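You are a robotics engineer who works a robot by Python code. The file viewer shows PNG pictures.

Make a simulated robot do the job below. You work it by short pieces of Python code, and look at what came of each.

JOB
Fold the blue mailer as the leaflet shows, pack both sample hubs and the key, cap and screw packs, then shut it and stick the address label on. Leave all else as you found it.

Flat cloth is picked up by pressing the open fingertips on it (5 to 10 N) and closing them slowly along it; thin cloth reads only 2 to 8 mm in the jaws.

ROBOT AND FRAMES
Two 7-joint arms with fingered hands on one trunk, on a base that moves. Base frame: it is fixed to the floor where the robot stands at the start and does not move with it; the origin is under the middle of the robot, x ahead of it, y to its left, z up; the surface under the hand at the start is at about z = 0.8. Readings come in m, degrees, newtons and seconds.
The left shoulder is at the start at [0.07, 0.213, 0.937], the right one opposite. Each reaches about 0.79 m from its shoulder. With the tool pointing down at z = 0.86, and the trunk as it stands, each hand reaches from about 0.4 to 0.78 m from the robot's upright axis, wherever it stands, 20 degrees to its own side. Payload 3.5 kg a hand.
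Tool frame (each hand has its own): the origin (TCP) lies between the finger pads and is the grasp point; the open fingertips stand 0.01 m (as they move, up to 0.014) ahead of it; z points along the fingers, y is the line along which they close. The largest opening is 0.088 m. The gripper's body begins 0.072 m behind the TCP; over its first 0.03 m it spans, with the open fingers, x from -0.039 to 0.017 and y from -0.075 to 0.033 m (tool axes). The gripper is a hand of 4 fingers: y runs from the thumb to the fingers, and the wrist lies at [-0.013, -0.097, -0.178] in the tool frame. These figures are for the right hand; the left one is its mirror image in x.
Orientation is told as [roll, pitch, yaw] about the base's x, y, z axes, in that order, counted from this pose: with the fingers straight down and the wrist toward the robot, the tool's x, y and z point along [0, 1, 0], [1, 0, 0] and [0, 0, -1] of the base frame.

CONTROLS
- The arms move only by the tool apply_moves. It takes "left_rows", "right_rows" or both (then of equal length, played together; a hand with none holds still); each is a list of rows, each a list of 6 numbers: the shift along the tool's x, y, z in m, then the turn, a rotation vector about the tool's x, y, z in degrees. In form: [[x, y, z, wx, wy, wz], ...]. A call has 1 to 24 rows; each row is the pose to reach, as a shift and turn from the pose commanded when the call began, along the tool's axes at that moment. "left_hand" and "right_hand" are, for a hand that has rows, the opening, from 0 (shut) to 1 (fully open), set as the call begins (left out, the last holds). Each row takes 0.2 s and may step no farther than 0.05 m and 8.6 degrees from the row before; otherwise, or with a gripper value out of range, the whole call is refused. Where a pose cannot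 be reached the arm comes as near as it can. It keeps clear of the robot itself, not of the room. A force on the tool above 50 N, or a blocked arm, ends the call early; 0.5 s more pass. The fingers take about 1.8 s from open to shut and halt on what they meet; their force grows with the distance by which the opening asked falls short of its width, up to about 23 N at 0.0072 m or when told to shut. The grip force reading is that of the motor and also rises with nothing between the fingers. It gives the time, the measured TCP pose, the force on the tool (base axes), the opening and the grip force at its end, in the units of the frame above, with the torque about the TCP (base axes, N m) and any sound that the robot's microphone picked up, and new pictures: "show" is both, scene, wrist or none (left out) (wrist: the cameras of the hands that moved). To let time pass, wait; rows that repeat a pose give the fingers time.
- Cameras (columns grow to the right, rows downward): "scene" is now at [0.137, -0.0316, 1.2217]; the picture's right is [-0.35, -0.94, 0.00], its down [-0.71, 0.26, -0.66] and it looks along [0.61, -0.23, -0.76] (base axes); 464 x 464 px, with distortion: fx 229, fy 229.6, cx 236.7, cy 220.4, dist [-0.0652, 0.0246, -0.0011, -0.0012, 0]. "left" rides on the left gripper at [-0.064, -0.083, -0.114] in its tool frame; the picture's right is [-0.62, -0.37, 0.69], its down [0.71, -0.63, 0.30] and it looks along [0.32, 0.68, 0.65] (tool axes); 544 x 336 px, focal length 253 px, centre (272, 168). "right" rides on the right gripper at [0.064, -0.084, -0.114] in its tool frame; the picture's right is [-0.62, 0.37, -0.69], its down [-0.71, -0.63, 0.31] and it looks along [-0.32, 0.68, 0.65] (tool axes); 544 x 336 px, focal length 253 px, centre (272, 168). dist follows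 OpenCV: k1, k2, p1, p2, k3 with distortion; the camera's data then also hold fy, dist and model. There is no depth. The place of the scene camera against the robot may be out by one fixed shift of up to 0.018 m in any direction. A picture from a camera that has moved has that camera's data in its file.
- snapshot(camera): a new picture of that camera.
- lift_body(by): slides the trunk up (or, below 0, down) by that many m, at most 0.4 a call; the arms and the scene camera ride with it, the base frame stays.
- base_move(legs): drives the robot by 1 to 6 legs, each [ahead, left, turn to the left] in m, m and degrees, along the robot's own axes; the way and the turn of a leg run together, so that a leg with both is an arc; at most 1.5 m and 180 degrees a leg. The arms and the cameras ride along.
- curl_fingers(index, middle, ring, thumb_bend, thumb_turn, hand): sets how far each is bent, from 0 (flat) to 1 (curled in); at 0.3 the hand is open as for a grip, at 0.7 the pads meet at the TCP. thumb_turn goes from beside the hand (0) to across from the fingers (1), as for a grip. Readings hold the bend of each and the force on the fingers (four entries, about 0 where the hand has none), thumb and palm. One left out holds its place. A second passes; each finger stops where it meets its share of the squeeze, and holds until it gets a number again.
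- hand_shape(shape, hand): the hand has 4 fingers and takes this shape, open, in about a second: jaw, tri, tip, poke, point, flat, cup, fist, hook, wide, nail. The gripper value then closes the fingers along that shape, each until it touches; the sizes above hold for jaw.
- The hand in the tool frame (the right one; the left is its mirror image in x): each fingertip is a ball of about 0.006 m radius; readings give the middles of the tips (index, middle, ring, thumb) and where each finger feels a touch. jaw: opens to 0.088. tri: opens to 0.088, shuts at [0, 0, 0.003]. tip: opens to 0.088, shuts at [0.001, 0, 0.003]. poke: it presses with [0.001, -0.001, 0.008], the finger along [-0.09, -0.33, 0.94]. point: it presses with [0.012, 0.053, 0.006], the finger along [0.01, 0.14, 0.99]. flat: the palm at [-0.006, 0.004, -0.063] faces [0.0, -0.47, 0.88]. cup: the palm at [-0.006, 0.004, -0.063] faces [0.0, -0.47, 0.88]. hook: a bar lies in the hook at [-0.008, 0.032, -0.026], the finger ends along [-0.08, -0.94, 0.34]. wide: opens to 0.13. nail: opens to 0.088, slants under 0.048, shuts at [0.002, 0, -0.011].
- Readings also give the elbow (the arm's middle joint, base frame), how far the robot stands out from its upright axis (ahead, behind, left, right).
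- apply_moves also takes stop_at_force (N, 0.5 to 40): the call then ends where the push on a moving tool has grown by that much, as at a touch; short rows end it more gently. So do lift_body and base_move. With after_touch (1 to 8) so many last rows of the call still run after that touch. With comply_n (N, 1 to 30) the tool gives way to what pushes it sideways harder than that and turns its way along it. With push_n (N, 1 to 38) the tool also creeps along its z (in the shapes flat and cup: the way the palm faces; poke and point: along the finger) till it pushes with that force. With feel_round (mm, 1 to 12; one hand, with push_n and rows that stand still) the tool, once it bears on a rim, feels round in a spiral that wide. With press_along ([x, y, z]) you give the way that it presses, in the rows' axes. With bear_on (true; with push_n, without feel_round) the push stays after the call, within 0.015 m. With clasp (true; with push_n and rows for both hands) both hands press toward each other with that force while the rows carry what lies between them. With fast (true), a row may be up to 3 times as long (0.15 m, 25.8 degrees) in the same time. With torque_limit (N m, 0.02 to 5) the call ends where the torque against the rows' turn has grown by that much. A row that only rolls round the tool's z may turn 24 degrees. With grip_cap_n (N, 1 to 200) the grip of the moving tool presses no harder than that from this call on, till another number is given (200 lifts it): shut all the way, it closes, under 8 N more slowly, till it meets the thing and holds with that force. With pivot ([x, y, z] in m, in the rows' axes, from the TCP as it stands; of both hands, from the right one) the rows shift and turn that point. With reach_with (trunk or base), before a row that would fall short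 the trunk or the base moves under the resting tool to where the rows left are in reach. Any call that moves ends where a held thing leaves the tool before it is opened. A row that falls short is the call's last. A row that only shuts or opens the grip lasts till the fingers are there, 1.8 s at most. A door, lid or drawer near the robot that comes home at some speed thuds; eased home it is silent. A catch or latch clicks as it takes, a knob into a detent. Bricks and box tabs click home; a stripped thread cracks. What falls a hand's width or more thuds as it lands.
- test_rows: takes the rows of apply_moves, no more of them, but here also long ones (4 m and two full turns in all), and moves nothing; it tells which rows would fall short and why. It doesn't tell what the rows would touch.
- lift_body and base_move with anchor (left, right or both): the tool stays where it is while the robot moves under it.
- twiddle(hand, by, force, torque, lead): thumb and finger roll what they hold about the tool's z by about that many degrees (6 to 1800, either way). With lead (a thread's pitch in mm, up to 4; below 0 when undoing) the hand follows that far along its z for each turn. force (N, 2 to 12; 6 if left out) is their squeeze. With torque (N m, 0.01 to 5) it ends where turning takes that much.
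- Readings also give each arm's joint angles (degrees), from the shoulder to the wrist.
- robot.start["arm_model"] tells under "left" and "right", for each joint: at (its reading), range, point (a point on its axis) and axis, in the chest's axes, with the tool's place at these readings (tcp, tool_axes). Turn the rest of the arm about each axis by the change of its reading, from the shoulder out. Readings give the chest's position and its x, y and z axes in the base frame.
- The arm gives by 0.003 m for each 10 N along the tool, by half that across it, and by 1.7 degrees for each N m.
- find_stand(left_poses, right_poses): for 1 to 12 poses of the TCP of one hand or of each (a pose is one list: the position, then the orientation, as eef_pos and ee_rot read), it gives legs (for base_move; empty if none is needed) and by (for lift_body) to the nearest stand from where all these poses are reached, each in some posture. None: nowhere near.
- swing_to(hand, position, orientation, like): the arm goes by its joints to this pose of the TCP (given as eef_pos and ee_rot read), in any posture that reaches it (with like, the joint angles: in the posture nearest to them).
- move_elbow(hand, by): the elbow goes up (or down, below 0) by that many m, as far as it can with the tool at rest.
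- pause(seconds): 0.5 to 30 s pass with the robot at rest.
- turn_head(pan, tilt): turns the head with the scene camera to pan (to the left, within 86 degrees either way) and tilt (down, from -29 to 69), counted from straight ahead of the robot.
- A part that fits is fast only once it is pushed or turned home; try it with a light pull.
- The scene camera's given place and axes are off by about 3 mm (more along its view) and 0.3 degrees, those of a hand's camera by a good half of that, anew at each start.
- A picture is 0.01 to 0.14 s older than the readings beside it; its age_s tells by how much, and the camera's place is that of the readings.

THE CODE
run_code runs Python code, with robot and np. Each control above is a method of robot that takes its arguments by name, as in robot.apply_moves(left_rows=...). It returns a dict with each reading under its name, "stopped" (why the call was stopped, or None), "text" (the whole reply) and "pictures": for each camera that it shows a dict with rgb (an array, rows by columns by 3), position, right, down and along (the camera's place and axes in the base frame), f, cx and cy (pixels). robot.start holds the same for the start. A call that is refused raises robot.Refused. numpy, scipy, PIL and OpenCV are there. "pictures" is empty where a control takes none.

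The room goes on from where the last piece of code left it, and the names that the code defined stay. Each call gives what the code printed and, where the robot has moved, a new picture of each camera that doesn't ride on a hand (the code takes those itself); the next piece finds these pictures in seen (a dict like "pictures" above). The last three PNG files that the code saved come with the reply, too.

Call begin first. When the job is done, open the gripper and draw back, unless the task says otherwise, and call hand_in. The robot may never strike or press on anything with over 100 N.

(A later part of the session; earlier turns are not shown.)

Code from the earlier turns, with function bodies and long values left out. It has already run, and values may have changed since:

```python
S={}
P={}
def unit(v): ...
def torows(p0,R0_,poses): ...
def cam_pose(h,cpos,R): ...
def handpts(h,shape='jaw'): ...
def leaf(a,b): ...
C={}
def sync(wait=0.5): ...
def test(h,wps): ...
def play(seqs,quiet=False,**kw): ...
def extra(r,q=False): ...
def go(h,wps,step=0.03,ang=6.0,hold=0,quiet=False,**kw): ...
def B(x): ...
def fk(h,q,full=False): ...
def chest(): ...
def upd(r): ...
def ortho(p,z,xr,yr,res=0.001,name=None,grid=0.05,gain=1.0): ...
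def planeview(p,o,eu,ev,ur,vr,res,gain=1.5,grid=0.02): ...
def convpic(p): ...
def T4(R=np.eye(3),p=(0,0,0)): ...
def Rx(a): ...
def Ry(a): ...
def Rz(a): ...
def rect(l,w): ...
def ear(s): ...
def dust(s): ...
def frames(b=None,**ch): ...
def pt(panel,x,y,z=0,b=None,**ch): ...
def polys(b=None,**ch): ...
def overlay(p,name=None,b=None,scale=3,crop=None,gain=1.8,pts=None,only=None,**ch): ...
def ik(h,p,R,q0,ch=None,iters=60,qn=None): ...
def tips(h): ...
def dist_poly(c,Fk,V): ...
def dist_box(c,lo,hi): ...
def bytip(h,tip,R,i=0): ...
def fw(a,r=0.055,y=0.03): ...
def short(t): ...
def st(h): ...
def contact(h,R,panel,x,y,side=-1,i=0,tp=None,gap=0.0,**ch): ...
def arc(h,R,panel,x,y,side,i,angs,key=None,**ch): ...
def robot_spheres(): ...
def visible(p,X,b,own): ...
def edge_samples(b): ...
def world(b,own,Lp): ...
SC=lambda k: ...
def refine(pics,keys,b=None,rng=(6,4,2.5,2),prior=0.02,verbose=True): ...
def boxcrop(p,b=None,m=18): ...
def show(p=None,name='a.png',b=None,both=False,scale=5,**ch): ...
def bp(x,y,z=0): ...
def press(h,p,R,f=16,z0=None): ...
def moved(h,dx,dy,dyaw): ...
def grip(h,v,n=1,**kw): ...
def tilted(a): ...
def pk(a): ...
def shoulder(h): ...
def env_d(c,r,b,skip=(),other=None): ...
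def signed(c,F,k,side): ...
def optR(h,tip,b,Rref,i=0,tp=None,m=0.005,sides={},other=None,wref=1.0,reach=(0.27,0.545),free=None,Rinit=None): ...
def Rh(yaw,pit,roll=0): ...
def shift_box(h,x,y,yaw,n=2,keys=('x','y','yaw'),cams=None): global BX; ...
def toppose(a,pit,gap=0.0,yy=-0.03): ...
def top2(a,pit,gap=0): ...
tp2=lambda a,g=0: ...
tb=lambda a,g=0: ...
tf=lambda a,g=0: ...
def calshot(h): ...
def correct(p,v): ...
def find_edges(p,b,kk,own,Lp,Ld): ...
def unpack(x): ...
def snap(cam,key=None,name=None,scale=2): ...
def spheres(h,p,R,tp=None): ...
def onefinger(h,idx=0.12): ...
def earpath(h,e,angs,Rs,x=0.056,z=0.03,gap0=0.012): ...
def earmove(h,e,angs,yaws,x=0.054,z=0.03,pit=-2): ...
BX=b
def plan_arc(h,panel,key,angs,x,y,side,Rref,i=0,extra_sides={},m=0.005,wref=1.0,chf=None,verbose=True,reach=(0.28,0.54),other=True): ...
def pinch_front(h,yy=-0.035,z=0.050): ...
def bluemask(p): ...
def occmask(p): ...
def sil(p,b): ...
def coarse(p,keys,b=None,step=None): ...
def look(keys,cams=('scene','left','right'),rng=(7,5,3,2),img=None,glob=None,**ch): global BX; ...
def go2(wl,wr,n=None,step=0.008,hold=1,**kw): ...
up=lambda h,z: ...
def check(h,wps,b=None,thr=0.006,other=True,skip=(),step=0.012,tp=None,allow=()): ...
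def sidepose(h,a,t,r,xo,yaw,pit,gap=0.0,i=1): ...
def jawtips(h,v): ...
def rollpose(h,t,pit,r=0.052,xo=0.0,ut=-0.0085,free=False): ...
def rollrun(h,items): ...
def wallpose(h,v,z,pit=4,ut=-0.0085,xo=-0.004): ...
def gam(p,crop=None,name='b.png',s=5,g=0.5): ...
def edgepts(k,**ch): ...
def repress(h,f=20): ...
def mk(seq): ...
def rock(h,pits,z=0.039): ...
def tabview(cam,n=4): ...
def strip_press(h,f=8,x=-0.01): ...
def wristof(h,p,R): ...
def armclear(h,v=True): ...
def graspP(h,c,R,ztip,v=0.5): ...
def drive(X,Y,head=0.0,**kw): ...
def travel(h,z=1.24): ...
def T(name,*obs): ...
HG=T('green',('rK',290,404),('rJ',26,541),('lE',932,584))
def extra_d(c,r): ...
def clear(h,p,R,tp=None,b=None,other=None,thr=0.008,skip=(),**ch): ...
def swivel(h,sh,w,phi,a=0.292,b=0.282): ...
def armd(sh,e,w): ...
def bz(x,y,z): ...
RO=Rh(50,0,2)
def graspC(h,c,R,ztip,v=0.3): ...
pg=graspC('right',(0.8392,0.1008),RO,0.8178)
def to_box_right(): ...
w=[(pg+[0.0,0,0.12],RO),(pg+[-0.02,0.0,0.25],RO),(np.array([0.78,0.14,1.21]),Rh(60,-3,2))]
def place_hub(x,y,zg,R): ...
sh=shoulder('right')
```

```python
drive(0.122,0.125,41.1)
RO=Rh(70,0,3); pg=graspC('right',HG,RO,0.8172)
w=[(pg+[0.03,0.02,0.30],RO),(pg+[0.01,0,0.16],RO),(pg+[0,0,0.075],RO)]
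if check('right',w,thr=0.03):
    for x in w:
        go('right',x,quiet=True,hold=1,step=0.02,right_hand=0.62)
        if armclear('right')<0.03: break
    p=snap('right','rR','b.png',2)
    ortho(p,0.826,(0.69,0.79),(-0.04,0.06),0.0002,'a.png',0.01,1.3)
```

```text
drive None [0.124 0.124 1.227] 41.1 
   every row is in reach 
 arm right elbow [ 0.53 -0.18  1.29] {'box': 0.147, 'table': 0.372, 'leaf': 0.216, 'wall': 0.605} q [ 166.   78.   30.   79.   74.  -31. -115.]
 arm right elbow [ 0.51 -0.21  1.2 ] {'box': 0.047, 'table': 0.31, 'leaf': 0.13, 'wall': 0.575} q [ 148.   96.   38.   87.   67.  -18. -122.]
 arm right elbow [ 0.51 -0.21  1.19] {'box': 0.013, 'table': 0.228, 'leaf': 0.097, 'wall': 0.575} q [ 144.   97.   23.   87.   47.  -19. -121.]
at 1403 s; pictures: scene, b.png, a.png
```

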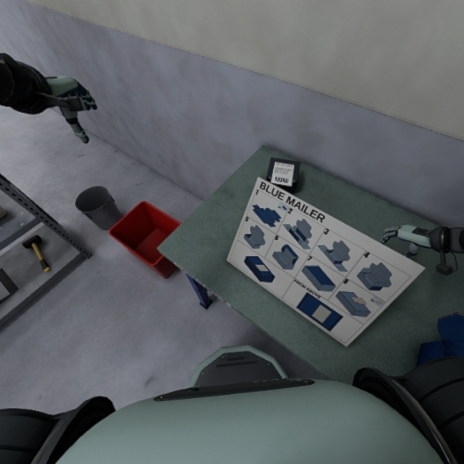

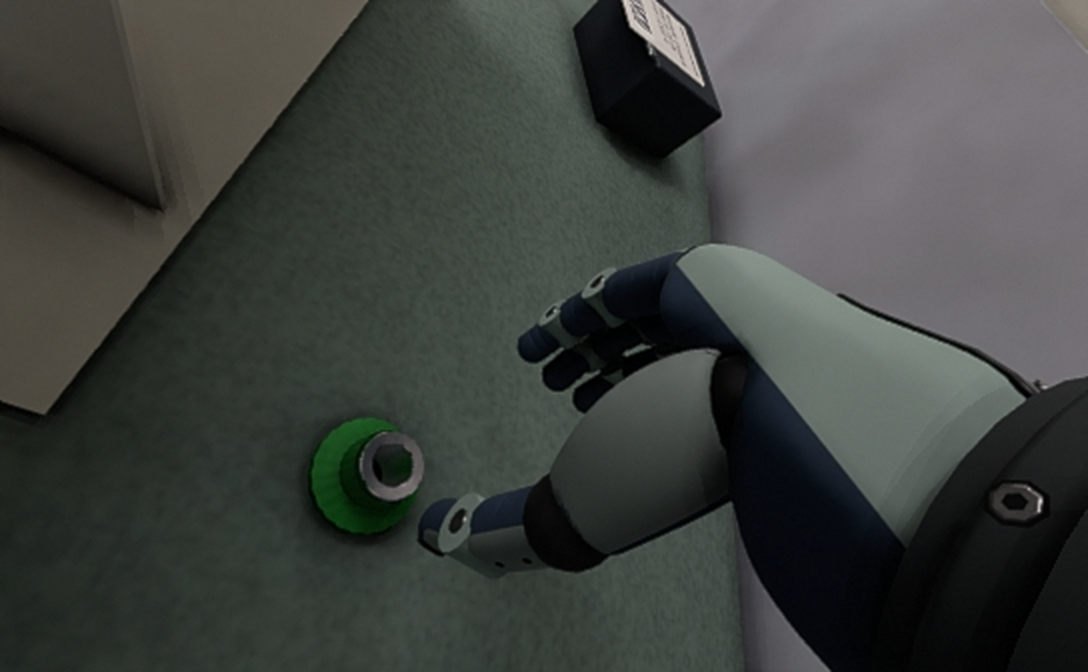

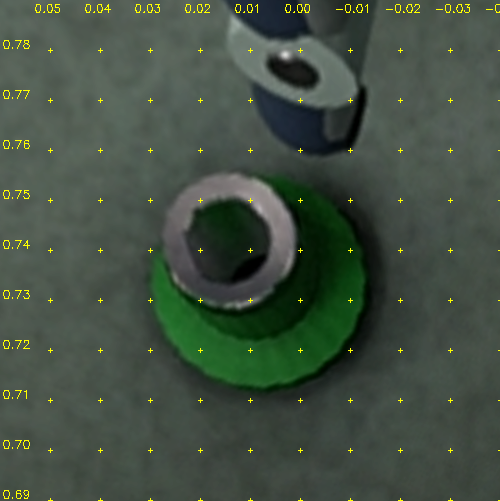

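```python
r=upd(robot.move_elbow(hand='right',by=0.12)); print(r['text'][:300]); sync(); armclear('right')
pg=graspC('right',(0.742,0.0138),RO,0.8172)
for dz in(0.055,0.035):
    go('right',(pg+[0,0,dz],RO),step=0.012,quiet=True,hold=1); d=armclear('right')
    if d<0.03: break
```

```text
clock: 1406.2
left_eef_pos: [0.5078, 0.6231, 1.2371]
left_ee_rot: [-0.1, -14.2, 31.1]
left_contact_force: [0.4, 0.2, -1.5]
left_torque: [0.0, -0.05, 0.0]
left_finger_gap: 0.0712
left_grasp_force: 0.1
left_shape: jaw
left_bend: [0.38, 0.38, 0.38, 0.38, 0.99]
left_finger forces: [0.0, 0.1, 0.0, 0.0, 0
 arm right elbow [ 0.52 -0.2   1.22] {'box': 0.031, 'table': 0.228, 'leaf': 0.1, 'wall': 0.585} q [  66.   93.   92.   89.   35.  -22. -115.]
 arm right elbow [ 0.52 -0.2   1.21] {'box': 0.019, 'table': 0.206, 'leaf': 0.091, 'wall': 0.585} q [  64.   92.   88.   89.   30.  -22. -114.]
at 1408 s; pictures: scene
```

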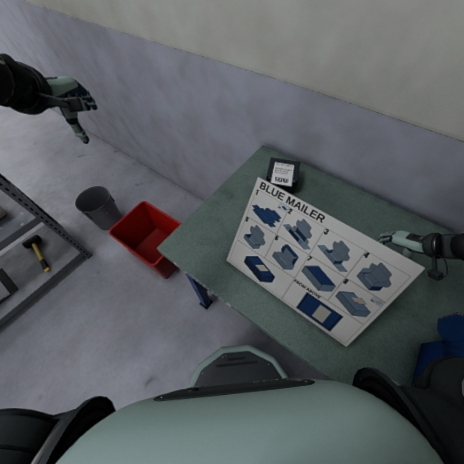

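```python
go('right',(pg+[0.02,0,0.20],RO),step=0.02,quiet=True,hold=1); armclear('right')
drive(0.128,0.10,20,anchor='right'); armclear('right'); armclear('left')
r=upd(robot.move_elbow(hand='right',by=0.10)); sync(); armclear('right')
for dz in(0.13,0.09,0.06,0.035):
    go('right',(pg+[0,0,dz],RO),step=0.012,quiet=True,hold=1); d=armclear('right')
    if d<0.035: break
```

```text
arm right elbow [ 0.51 -0.21  1.23] {'box': 0.079, 'table': 0.351, 'leaf': 0.155, 'wall': 0.575} q [  81.   93.  106.   87.   66.  -22. -118.]
drive None [0.13  0.101 1.232] 20.1 
 arm right elbow [ 0.53 -0.22  1.22] {'box': 0.072, 'table': 0.352, 'leaf': 0.156, 'wall': 0.565} q [  85.   54.  107.   71.   71.  -15. -119.]
 arm left elbow [0.18 0.54 1.42] {'box': 0.619, 'table': 0.436, 'leaf': 0.323, 'wall': 1.11} q [150.  43.  47. 100.  52.   0. -36.]
 arm right elbow [ 0.51 -0.21  1.32] {'box': 0.127, 'table': 0.352, 'leaf': 0.166, 'wall': 0.575} q [122.  50.  38.  82.  25. -34. -90.]
 arm right elbow [ 0.52 -0.21  1.29] {'box': 0.079, 'table': 0.28, 'leaf': 0.12, 'wall': 0.575} q [114.  51.  37.  84.  18. -27. -92.]
 arm right elbow [ 0.53 -0.21  1.27] {'box': 0.056, 'table': 0.241, 'leaf': 0.107, 'wall': 0.575} q [107.  50.  37.  82.  13. -26. -92.]
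 arm right elbow [ 0.53 -0.2   1.25] {'box': 0.039, 'table': 0.21, 'leaf': 0.097, 'wall': 0.585} q [102.  48.  37.  78.   9. -25. -92.]
 arm right elbow [ 0.54 -0.19  1.23] {'box': 0.028, 'table': 0.183, 'leaf': 0.094, 'wall': 0.595} q [ 96.  47.  38.  75.   6. -25. -92.]
at 1422 s; pictures: scene
```

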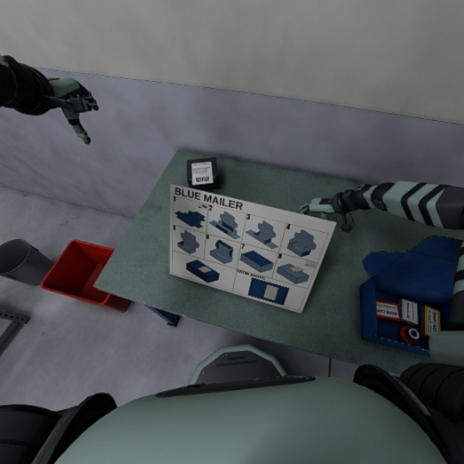

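```python
RO=Rh(38,0,3); pg=graspC('right',(0.742,0.0138),RO,0.8172)
if check('right',[(pg+[0,0,0.035],RO),(pg,RO)],thr=0.03,skip=['table']):
    go('right',(pg+[0,0,0.035],RO),step=0.012,ang=4,quiet=True,hold=1); d=armclear('right')
    r=upd(robot.move_elbow(hand='right',by=0.05)); sync(); d=armclear('right')
    p=snap('right','rS'); ortho(p,0.826,(0.69,0.79),(-0.04,0.06),0.0002,'a.png',0.01,1.3)
    if d>0.04:
        r=go('right',(pg,RO),step=0.008,hold=1,stop_at_force=6); armclear('right')
        grip('right',0.0,5,grip_cap_n=12); st('right')
        go('right',up('right',0.03),step=0.006,quiet=True,hold=2); st('right')
        snap('right','rT','b.png',2)
```

```text
every row is in reach 
 arm right elbow [ 0.53 -0.22  1.23] {'box': 0.016, 'table': 0.185, 'leaf': 0.058, 'wall': 0.565} q [ 96.  53.  44.  90.  14.   6. -70.]
 arm right elbow [ 0.55 -0.16  1.28] {'box': 0.054, 'table': 0.185, 'leaf': 0.053, 'wall': 0.625} q [109.  38.  14.  90.  -7.   5. -53.]
t=1427.8 stop=None
 right p=[0.741  0.014  0.8194] rot=[ 2.6  0.  37.9] F=[-0.12  0.08  0.7 ] gap=0.0538 gf=0.0 err=[-0.4 -1.  -0.8] 0.4
 arm right elbow [ 0.55 -0.15  1.25] {'box': 0.043, 'table': 0.151, 'leaf': 0.05, 'wall': 0.635} q [102.  36.  15.  86. -10.   7. -53.]
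right p [0.7412 0.0141 0.8197] rot [ 2.6 -0.1 37.9] F [-0.43  0.13  0.2 ] T [-0.02  0.03 -0.01] ff [6.7, 4.9, 0.0, 0.0, 10.8, 0.0] gap 0.0191
right p [0.7419 0.0158 0.8506] rot [ 2.6 -0.1 37.9] F [ 0.   0.  -2.3] T [0.02 0.   0.  ] ff [6.7, 4.6, 0.0, 0.0, 10.7, 0.0] gap 0.0191
at 1432 s; pictures: scene, a.png, b.png
```

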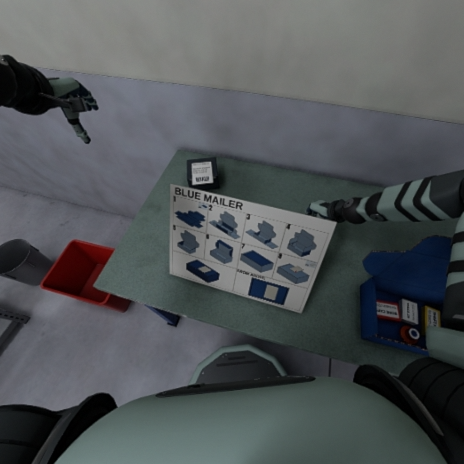

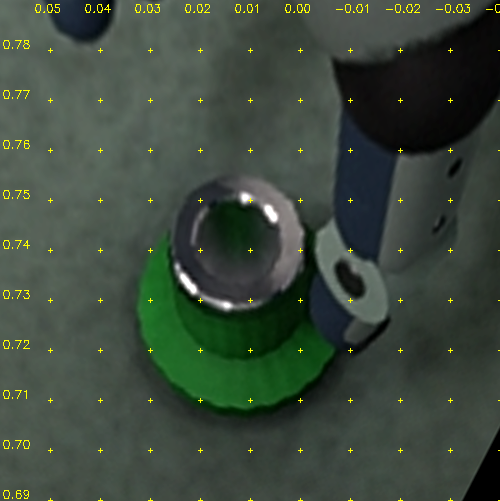

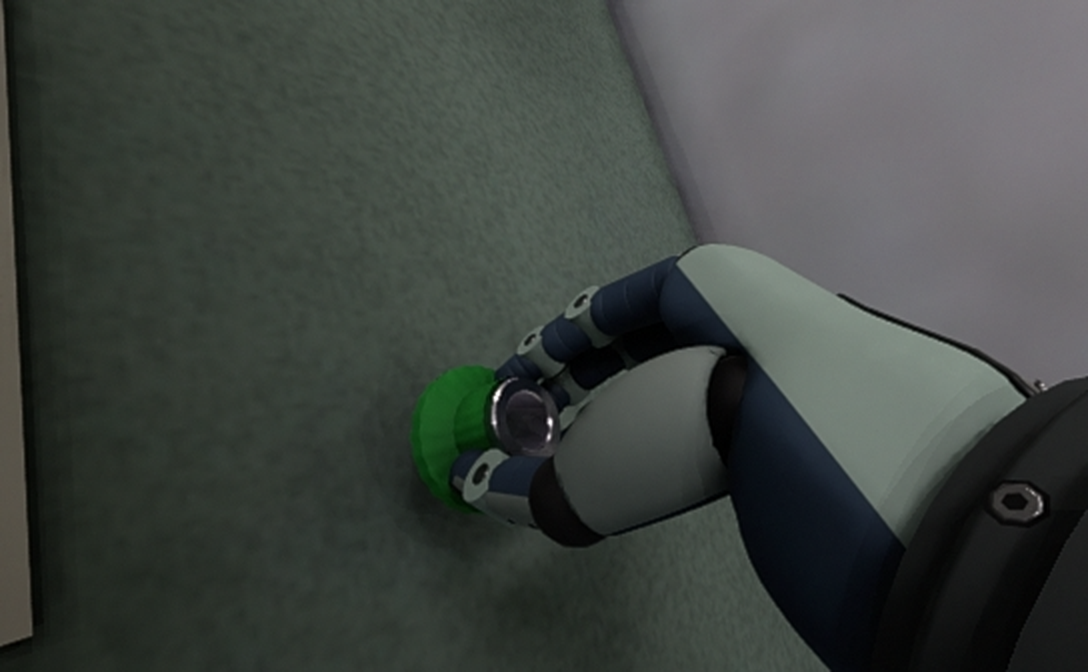

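```python
w=[(pg+[0.03,0.015,0.07],Rh(45,0,3)),(pg+[0.045,0.02,0.12],Rh(52,0,3)),(pg+[0.045,0.02,0.19],Rh(55,0,3)),(pg+[0.04,0.03,0.28],Rh(55,0,3)),(np.array([0.77,0.04,1.21]),Rh(50,-3,2))]
ok=check('right',w,thr=0.035,skip=['table'])
if ok:
    for x in w:
        go('right',x,quiet=True,step=0.02)
        if armclear('right')<0.025: ok=False;break
if ok: to_box_right()
```

```text
every row is in reach 
 arm right elbow [ 0.54 -0.15  1.3 ] {'box': 0.083, 'table': 0.222, 'leaf': 0.075, 'wall': 0.635} q [112.  34.  13.  84.  -8.  -6. -54.]
 arm right elbow [ 0.54 -0.14  1.32] {'box': 0.115, 'table': 0.272, 'leaf': 0.111, 'wall': 0.645} q [117.  33.  12.  80.  -8. -17. -57.]
 arm right elbow [ 0.52 -0.15  1.36] {'box': 0.153, 'table': 0.343, 'leaf': 0.155, 'wall': 0.635} q [128.  33.   9.  82.  -6. -25. -56.]
 arm right elbow [ 0.49 -0.15  1.4 ] {'box': 0.212, 'table': 0.383, 'leaf': 0.214, 'wall': 0.635} q [140.  31.   9.  84.  -2. -33. -52.]
 arm right elbow [ 0.45 -0.16  1.45] {'box': 0.283, 'table': 0.384, 'leaf': 0.296, 'wall': 0.625} q [154.  30.  10.  86.   6. -38. -47.]
drive None [ 0.002 -0.002  1.232] -0.1 
drive None [-0.04  -0.24   1.231] 0.0 
right p [ 0.5398 -0.5154  1.211 ] rot [ 1.9 -3.1 29.8] F [ 0.42 -0.64 -1.2 ] T [-0.01  0.01  0.04] ff [7.1, 4.6, 0.0, 0.0, 11.0, 0.0] gap 0.0187
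   every row is in reach 
 arm right elbow [ 0.16 -0.64  1.42] {'box': 0.271, 'table': 0.401, 'leaf': 0.595, 'wall': 0.145} q [150.  39.   3. 106.  -4. -20. -62.]
 arm right elbow [ 0.26 -0.57  1.38] {'box': 0.148, 'table': 0.31, 'leaf': 0.462, 'wall': 0.215} q [128.  24.  14. 102. -11. -19. -73.]
 arm right elbow [ 0.31 -0.49  1.32] {'box': 0.098, 'table': 0.255, 'leaf': 0.347, 'wall': 0.295} q [114.  10.  24.  92. -10. -14. -70.]
fit: x=0.4987 y=-0.2869 yaw=0.1(0.1) | n 596 med 0.48
right p [ 0.4654 -0.2701  0.9227] rot [ 1.8  0.  72.1] F [ 0.17 -0.38 -1.  ] T [ 0.01  0.01 -0.02] ff [7.0, 4.6, 0.0, 0.1, 10.9, 0.0] gap 0.0187
at 1450 s; pictures: scene, a.png, c.png
```

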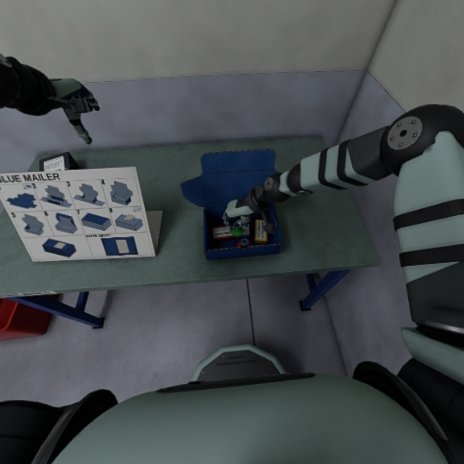

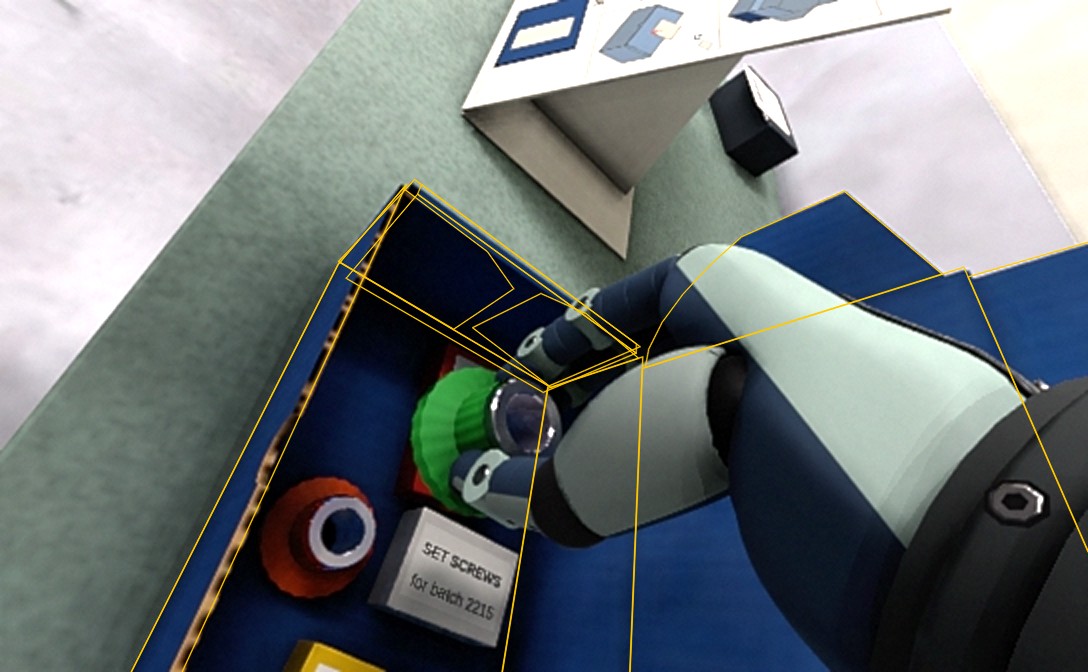

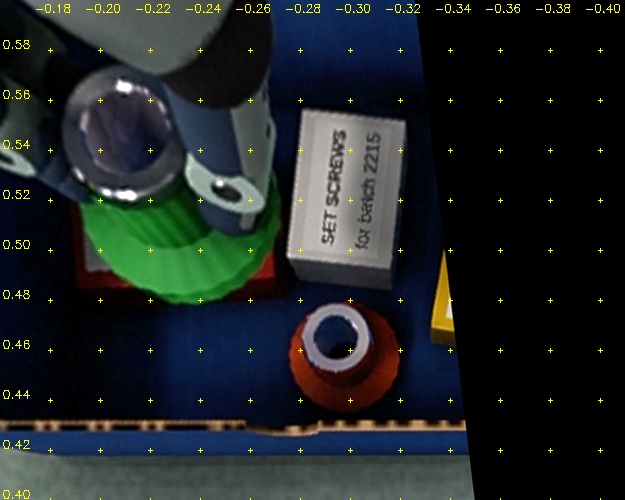

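```python
R=Rh(76,0,2.5)
w=[(bz(-0.044,0.054,0.90),R),(bz(-0.044,0.054,0.84),R)]
if check('right',w,thr=0.008):
    go('right',w,step=0.012,quiet=True,hold=1); armclear('right')
    r=go('right',[(bz(-0.0455,0.054,0.8245),R),(bz(-0.038,0.054,0.8240),R),(bz(-0.038,0.054,0.8215),R)],step=0.003,hold=1,stop_at_force=4)
    grip('right',0.40,4); st('right')
    go('right',up('right',0.035),step=0.008,quiet=True)
    go('right',(bz(-0.02,0.02,0.96),Rh(70,0,0)),step=0.015,quiet=True,hold=1,grip_cap_n=200)
    p=snap('right','rU','b.png',2); ortho(p,0.81,(0.40,0.60),(-0.41,-0.16),0.0004,'c.png',0.02,1.8)
    w=[(np.array([0.46,-0.42,1.0]),Rh(60,0,0)),(np.array([0.49,-0.53,1.12]),Rh(20,-10,0))]
    if check('right',w,thr=0.02): go('right',w,quiet=True,right_hand=1.0)
    look(['x','y','yaw'],cams=('scene',),img=['scene'])
```

```text
every row is in reach 
 arm right elbow [ 0.32 -0.46  1.26] {'box': 0.092, 'table': 0.172, 'leaf': 0.3, 'wall': 0.325} q [100.   3.  24.  81. -13. -12. -72.]
t=1455.4 stop=None
 right p=[ 0.4596 -0.231   0.8236] rot=[ 2.5 -0.1 75.8] F=[-0.19 -0.64 -0.1 ] gap=0.0196 gf=11.5 err=[-1.   2.   2.1] 0.2
right p [ 0.4594 -0.2308  0.8232] rot [ 2.5 -0.1 75.8] F [ 1.15 -1.32 -0.2 ] T [ 0.02 -0.03 -0.05] ff [0.0, 0.1, 0.1, 0.0, 0.0, 0.0] gap 0.0349
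   every row is in reach 
fit: x=0.4994 y=-0.2874 yaw=0.8(0.1) | n 523 med 0.48
at 1465 s; pictures: scene, b.png, c.png, a.png
```

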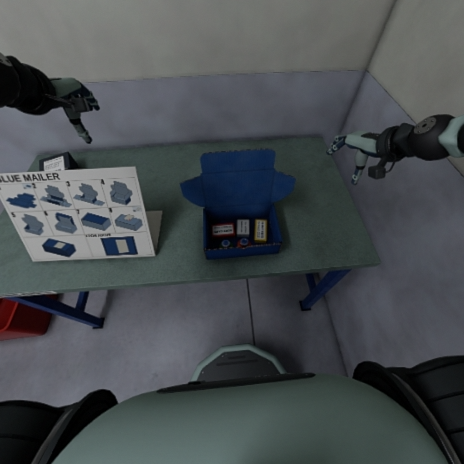

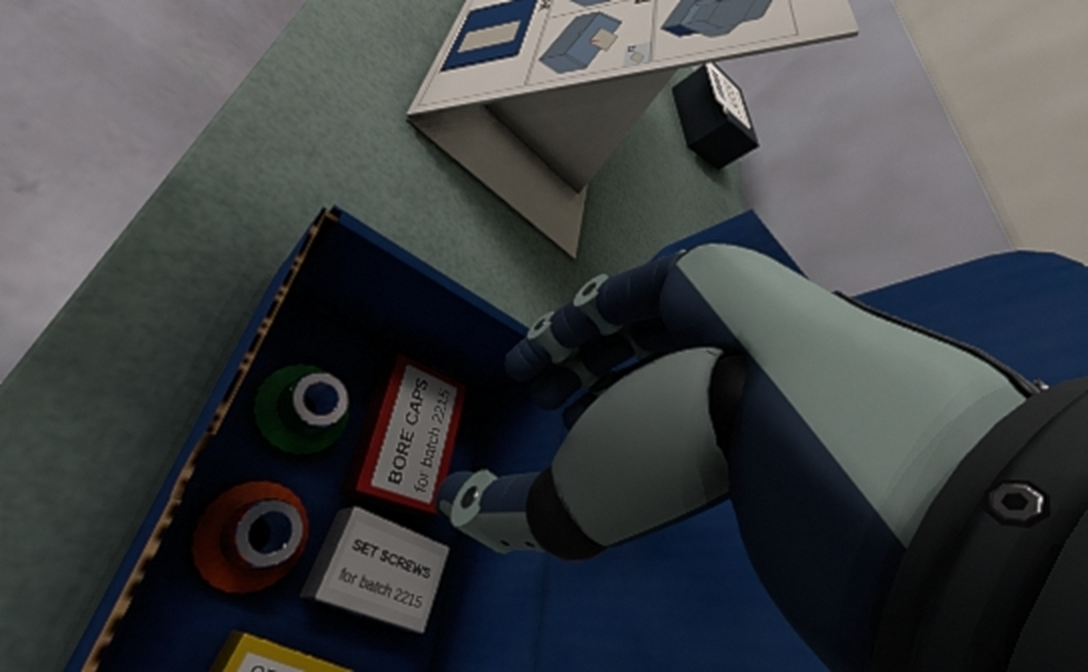

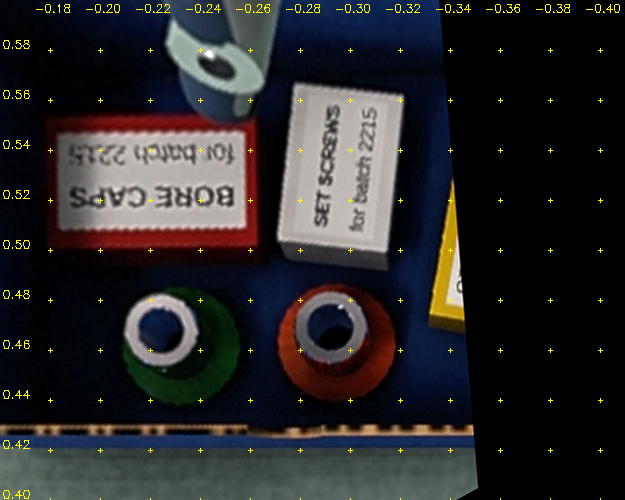

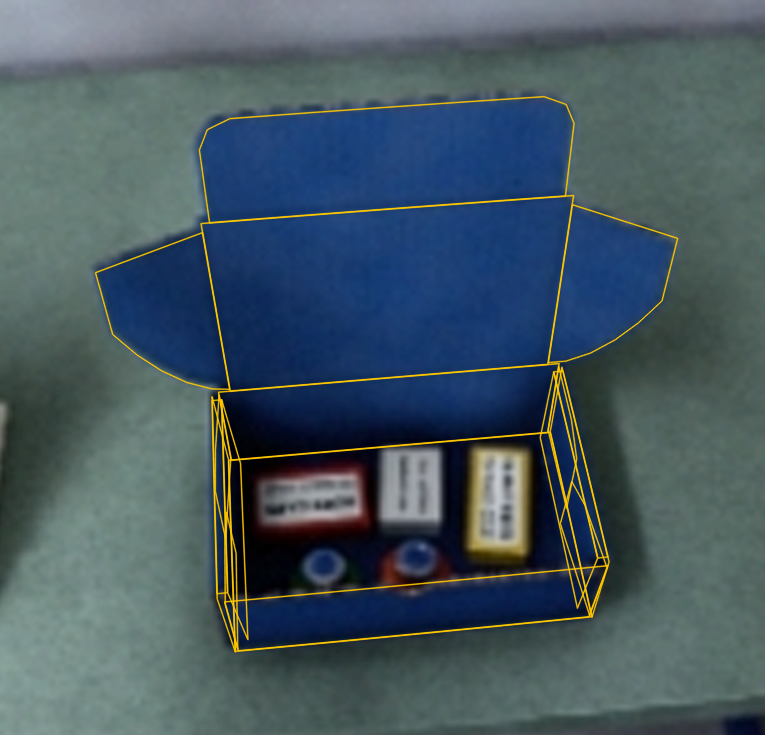

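```python
RH=Rh(-88+BX['yaw'],0,0); 
ph=bz(0.024,0.023,0.8335)
w=[(np.array([0.47,-0.10,1.12]),Rh(-40,-5,0)),(np.array([0.48,-0.20,1.0]),Rh(-75,0,0)),(ph+[-0.01,0,0.10],RH),(ph+[0,0,0.05],RH)]
grip('left',0.655,3)
if check('left',w,thr=0.012):
    for x in w: go('left',x,quiet=True); armclear('left')
    sync(); look(['x','y','yaw','back','lid','dR','dL','tuck'],img=['scene','left'])
    print(clear('left',ph,RH,thr=0.02,skip=['table','base']))
    Rref=Rh(0,0,68)
    ws=plan_arc('right','dR','dR',[-12,10,30,50,70,90,105,118],0.052,0.066,-1,Rref,i=1,wref=3)
```

```text
every row is in reach 
 arm left elbow [0.19 0.16 1.39] {'box': 0.281, 'table': 0.442, 'leaf': 0.258, 'wall': 0.759} q [138.  44.  48. 114.  33.  -7. -56.]
 arm left elbow [0.29 0.07 1.33] {'box': 0.127, 'table': 0.333, 'leaf': 0.153, 'wall': 0.692} q [115.  24.  47.  92.  17. -22. -84.]
 arm left elbow [ 0.32 -0.01  1.27] {'box': 0.03, 'table': 0.265, 'leaf': 0.141, 'wall': 0.627} q [101.   6.  45.  66.  10. -34. -91.]
 arm left elbow [ 0.32 -0.03  1.23] {'box': 0.014, 'table': 0.216, 'leaf': 0.125, 'wall': 0.628} q [ 93.   3.  43.  56.   7. -36. -93.]
fit: x=0.5007 y=-0.2862 yaw=0.8(0.1) back=85.6(0.7) lid=2.1(1.1) dR=12.2(0.7) dL=-2.7(3.7) tuck=-0.2(0.9) | n 839 med 0.51
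lid:flange 14,wrist 16 | dL:wrist 16 | tuck:wrist 20
   -12 [ 0.5625 -0.4454  0.9705] [20. 25. 12.] 4.69 dR:ring_tip -1,index_tip -0,ring -0
   10 [ 0.5431 -0.4556  0.971 ] [70. 19. 11.] 1.73 dR:ring_tip -1,index_tip -1,middle_tip 0
   30 [ 0.5248 -0.4486  0.9715] [80. 19.  5.] 1.41 dR:ring_tip -1,index_tip -1,middle_tip 0
   50 [ 0.5085 -0.4428  0.9698] [89. 16.  7.] 1.27 dR:ring_tip -0,index_tip -0,middle_tip 0
   70 [ 0.4946 -0.4301  0.9637] [94.  8.  8.] 1.05 dR:ring_tip -0,middle_tip -0,index_tip 0
   90 [ 0.4867 -0.4121  0.9561] [93. -1.  7.] 0.78 dR:middle_tip 0,index_tip 0,ring_tip 0
   105 [ 0.4857 -0.3973  0.9517] [89. -6.  6.] 0.56 dR:middle_tip 0,index_tip 1,ring_tip 1
   118 [ 0.4881 -0.3843  0.9497] [83. -9.  6.] 0.38 dR:middle_tip -0,index_tip 1,ring_tip 1
at 1479 s; pictures: scene, a.png, b.png
```

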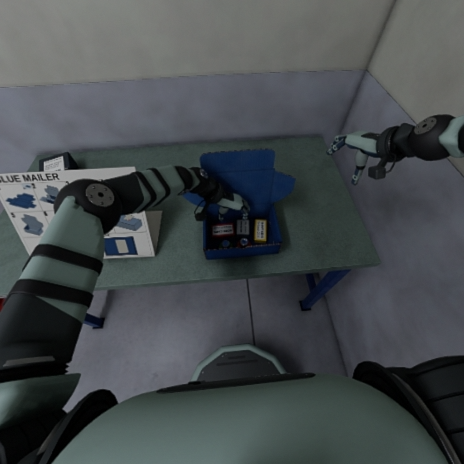

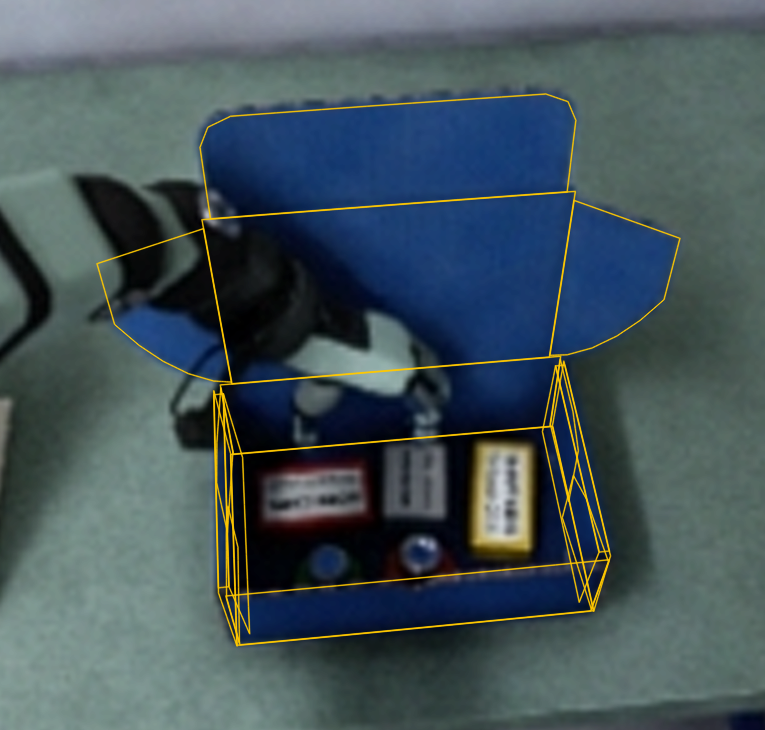

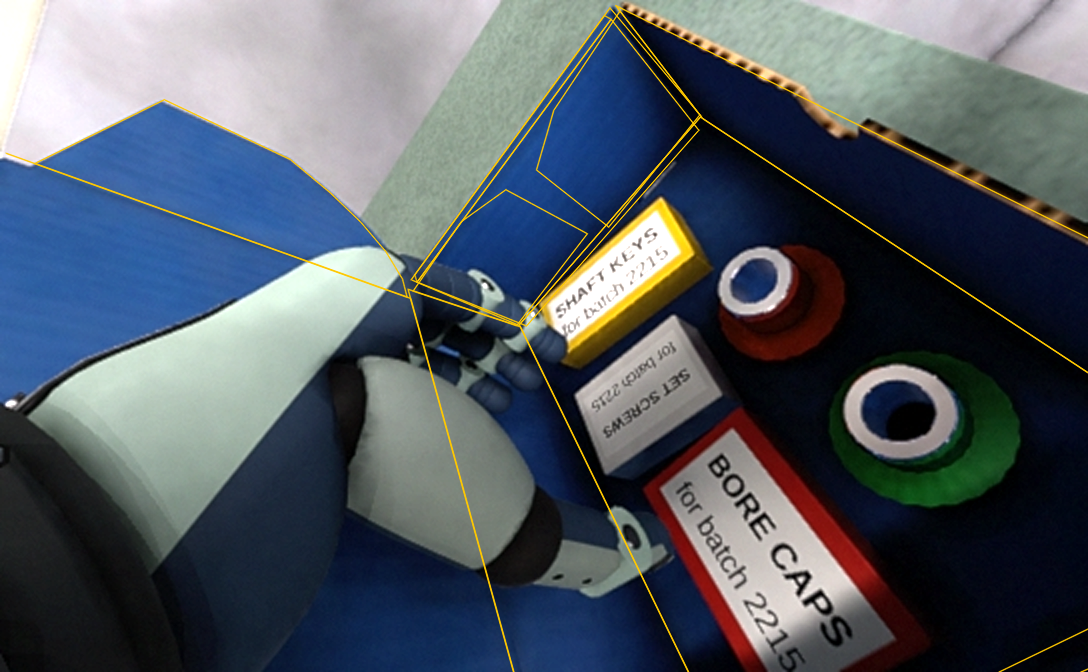

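```python
drive(-0.005,-0.24,0,anchor='left')
look(['x','y','yaw'],img=[])
ph=bz(0.024,0.023,0.8335); RH=Rh(-88+BX['yaw'],0,0)
press('left',ph,RH,16); armclear('left')
def dustpose(h,phi,gap=0.0,u=0.052,v=0.066,yaw=6,roll=82,pit=0,**ch):
    k='dR' if h=='right' else 'dL'; sg=1 if h=='right' else -1
    R=Rh(BX['yaw']+sg*yaw,pit,sg*roll); c=dict(ch); c[k]=phi
    return contact(h,R,k,u,sg*v,-1,1,gap=gap,**c),R,c
PS=[dustpose('right',a) for a in(12,30,50,70,90,105,118)]
for p,R,c in PS: print(c,p.round(3),clear('right',p,R,other=C['left'],thr=0.015,**c))
p0,R0_,_=dustpose('right',12,gap=0.012)
w=[(p0+[-0.03,-0.09,0.07],Rh(15,-5,45)),(p0+[0,-0.05,0],R0_),(p0,R0_)]
print(check('right',w,thr=0.012)); print(short(test('right',w+[(p,R) for p,R,c in PS])))
```

```text
drive None [-0.005 -0.24   1.226] -0.1 
fit: x=0.5012 y=-0.2867 yaw=0.4(0.1) | n 789 med 0.62
left p [ 0.5277 -0.2657  0.8317] rot [  0.3  -0.3 -87.7] F [-3.08  1.89 17.3 ] T [-0.07 -0.01 -0.04] ff [2.4, 7.9, 0.0, 0.0, 6.7, 0.1] gap 0.0592
 arm left elbow [ 0.36 -0.02  1.2 ] {'box': 0.008, 'table': 0.163, 'leaf': 0.109, 'wall': 0.628} q [ 89.   4.  42.  60.   5. -29. -95.]
{'dR': 12} [ 0.538 -0.457  0.955] dR:index_tip -0,index 0,middle_tip 4
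{'dR': 30} [ 0.522 -0.454  0.956] dR:index_tip -0,index 2,middle_tip 4
{'dR': 50} [ 0.506 -0.445  0.957] dR:index_tip -0,index 3,middle_tip 4
{'dR': 70} [ 0.493 -0.431  0.957] dR:index_tip -0,middle_tip 4,index 4
{'dR': 90} [ 0.486 -0.413  0.957] dR:index_tip -0,middle_tip 3,index 5
{'dR': 105} [ 0.486 -0.399  0.957] dR:index_tip 0,middle_tip 2,ring_tip 4
{'dR': 118} [ 0.489 -0.386  0.957] dR:index_tip -0,middle_tip 1,ring_tip 3
   near [ 0.55  -0.459  0.955] dR:index_tip 12
   every row is in reach 
True
every row is in reach
at 1492 s; pictures: scene
```

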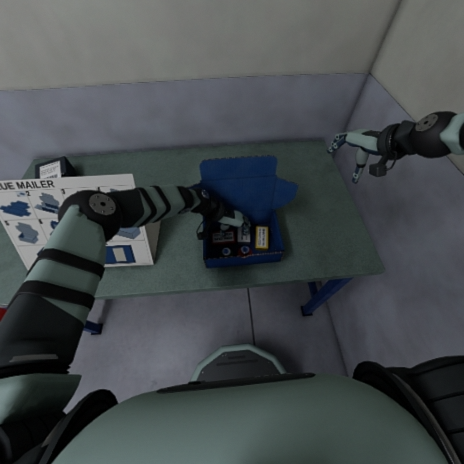

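```python
DK=dict(v=0.051,u=0.053)
p0,R0_,_=dustpose('right',12,gap=0.010,**DK)
w=[(p0+[-0.03,-0.09,0.07],Rh(15,-5,45)),(p0+[0,-0.05,0],R0_),(p0,R0_)]
if check('right',w,thr=0.008):
    for x in w: go('right',x,quiet=True,step=0.02); armclear('right')
    st('left')
    for a in(12,25,38,50):
        p,R,c=dustpose('right',a,**DK)
        r=go('right',(p,R),step=0.004,quiet=True,hold=1); print(a,end=' '); st('right')
        if sum(S['right_finger forces'][:3])>7: break
    st('left')
    look(['x','y','yaw','lid','dR'],img=['scene','right','left'],dR=a-5)
```

```text
every row is in reach 
 arm right elbow [ 0.2  -0.71  1.28] {'box': 0.255, 'table': 0.273, 'leaf': 0.653, 'wall': 0.075} q [123.  61.  16.  86. -17. -36. -34.]
 arm right elbow [ 0.24 -0.65  1.09] {'box': 0.211, 'table': 0.103, 'leaf': 0.644, 'wall': 0.096} q [ 54.  47.  79.  42. -47. -58.   2.]
 arm right elbow [ 0.25 -0.66  1.12] {'box': 0.166, 'table': 0.106, 'leaf': 0.605, 'wall': 0.125} q [ 62.  48.  66.  56. -46. -44.  -1.]
left p [ 0.5278 -0.2655  0.8315] rot [  0.6  -0.6 -87.9] F [-0.92  1.77 15.6 ] T [-0.17 -0.08 -0.04] ff [0.1, 10.5, 0.1, 0.1, 5.2, 0.0] gap 0.0575
12 right p [ 0.539  -0.4579  0.9397] rot [81.9  0.3  6.3] F [ 0.91 -0.55  1.1 ] T [0.01 0.03 0.  ] ff [0.0, 0.1, 0.1, 0.1, 0.1, 0.0] gap 0.0806
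25 right p [ 0.526  -0.4577  0.9392] rot [81.8  0.1  6.5] F [ 0.53 -0.72  0.6 ] T [ 0.01 -0.01 -0.01] ff [0.4, 0.1, 0.0, 0.0, 0.1, 0.0] gap 0.0818
38 right p [ 0.5123 -0.4526  0.9401] rot [81.9  0.3  6.3] F [ 1.33 -1.19  0.  ] T [-0.02  0.03 -0.06] ff [1.3, 0.4, 0.0, 0.0, 0.0, 0.1] gap 0.0822
50 right p [ 0.503  -0.4498  0.9377] rot [82.   0.1  6.3] F [ 1.96 -1.89  0.3 ] T [ 0.01 -0.03 -0.09] ff [2.0, 0.1, 0.0, 0.1, 0.0, 0.0] gap 0.0814
left p [ 0.5269 -0.2668  0.8323] rot [  0.5  -0.2 -87.8] F [-0.54 -1.52 15.  ] T [ 0.05 -0.01 -0.03] ff [0.5, 6.6, 0.0, 0.0, 8.4, 0.1] gap 0.0563
fit: x=0.4986 y=-0.2882 yaw=0.8(0.1) lid=7.3(0.1) dR=40.8(0.3) | n 891 med 0.53
at 1508 s; pictures: scene, a.png, b.png, c.png
```

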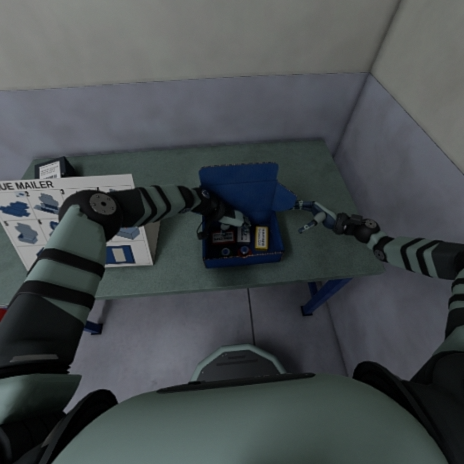

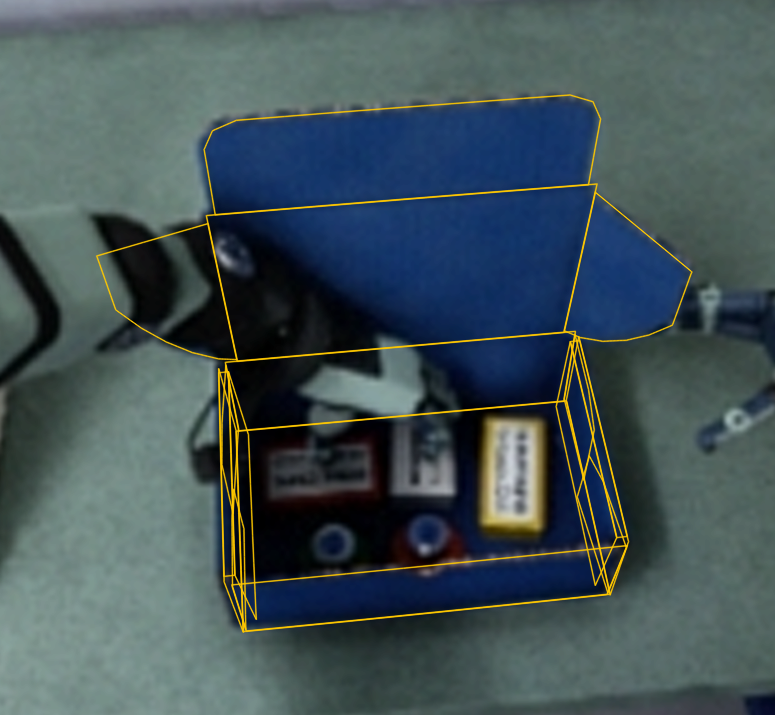

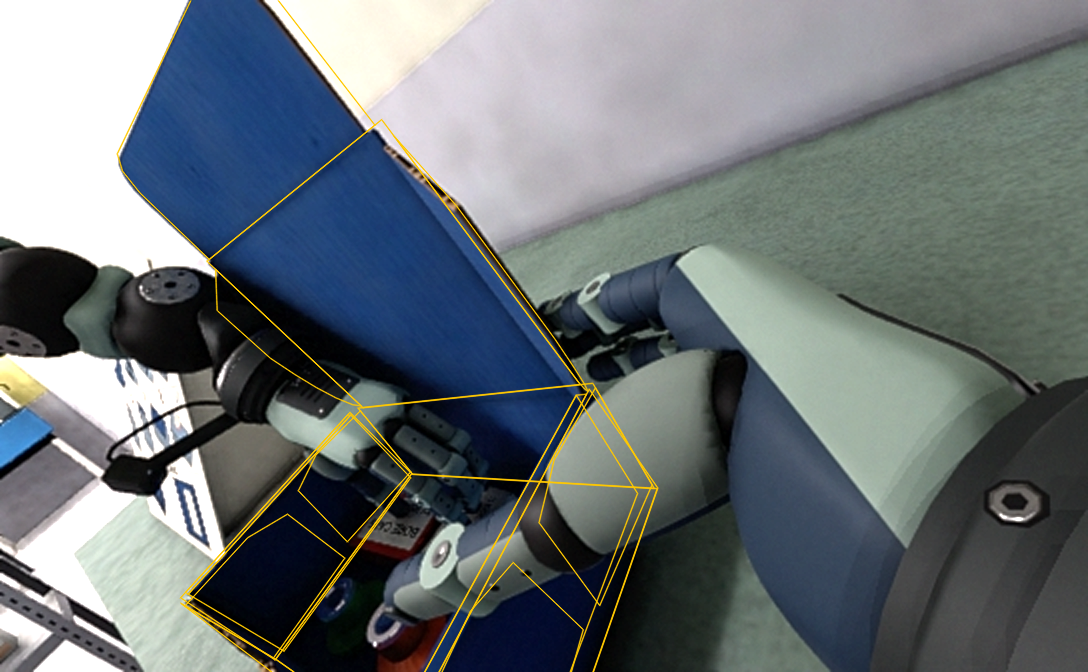

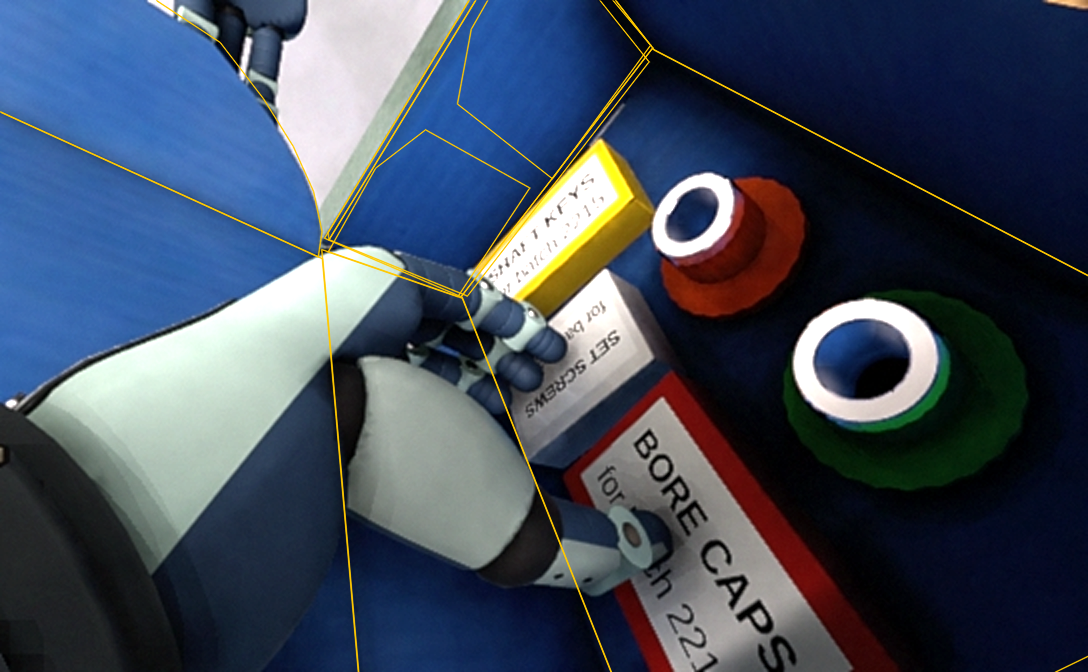

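```python
for a in(55,70,85,100):
    p,R,c=dustpose('right',a,**DK)
    r=go('right',(p,R),step=0.004,quiet=True,hold=1); print(a,end=' '); st('right')
    if sum(S['right_finger forces'][:3])>6: break
st('left')
look(['x','y','yaw','lid','dR'],img=['scene','right','left'],dR=a-3)
```

```text
55 right p [ 0.4944 -0.4447  0.9361] rot [82.  -0.2  6.6] F [ 2.86 -1.22  1.4 ] T [-0.01 -0.1  -0.04] ff [0.7, 1.4, 0.0, 0.1, 0.0, 0.1] gap 0.0824
70 right p [ 0.4846 -0.4312  0.9338] rot [82.  -0.1  6.6] F [ 2.25 -1.22  0.7 ] T [-0.01 -0.05 -0.07] ff [1.2, 1.1, 0.0, 0.0, 0.1, 0.1] gap 0.0814
85 right p [ 0.4817 -0.4196  0.9377] rot [82.  -0.1  6.6] F [-0.2  -2.27  0.3 ] T [ 0.01 -0.03 -0.12] ff [0.0, 1.8, 0.0, 0.0, 0.0, 0.0] gap 0.0823
100 right p [ 0.4802 -0.4058  0.9355] rot [82.  -0.1  6.6] F [ 0.08 -1.61 -0.2 ] T [-0.03 -0.04 -0.09] ff [0.1, 1.8, 0.0, 0.1, 0.0, 0.0] gap 0.0818
left p [ 0.5266 -0.2662  0.8312] rot [  0.5  -0.6 -87.9] F [-0.8   1.08 16.2 ] T [-0.11 -0.07 -0.01] ff [0.0, 10.1, 0.1, 0.0, 6.2, 0.0] gap 0.0587
fit: x=0.4994 y=-0.2855 yaw=0.3(0.0) lid=6.1(0.1) dR=100.7(0.3) | n 836 med 0.51
at 1514 s; pictures: scene, a.png, b.png, c.png
```

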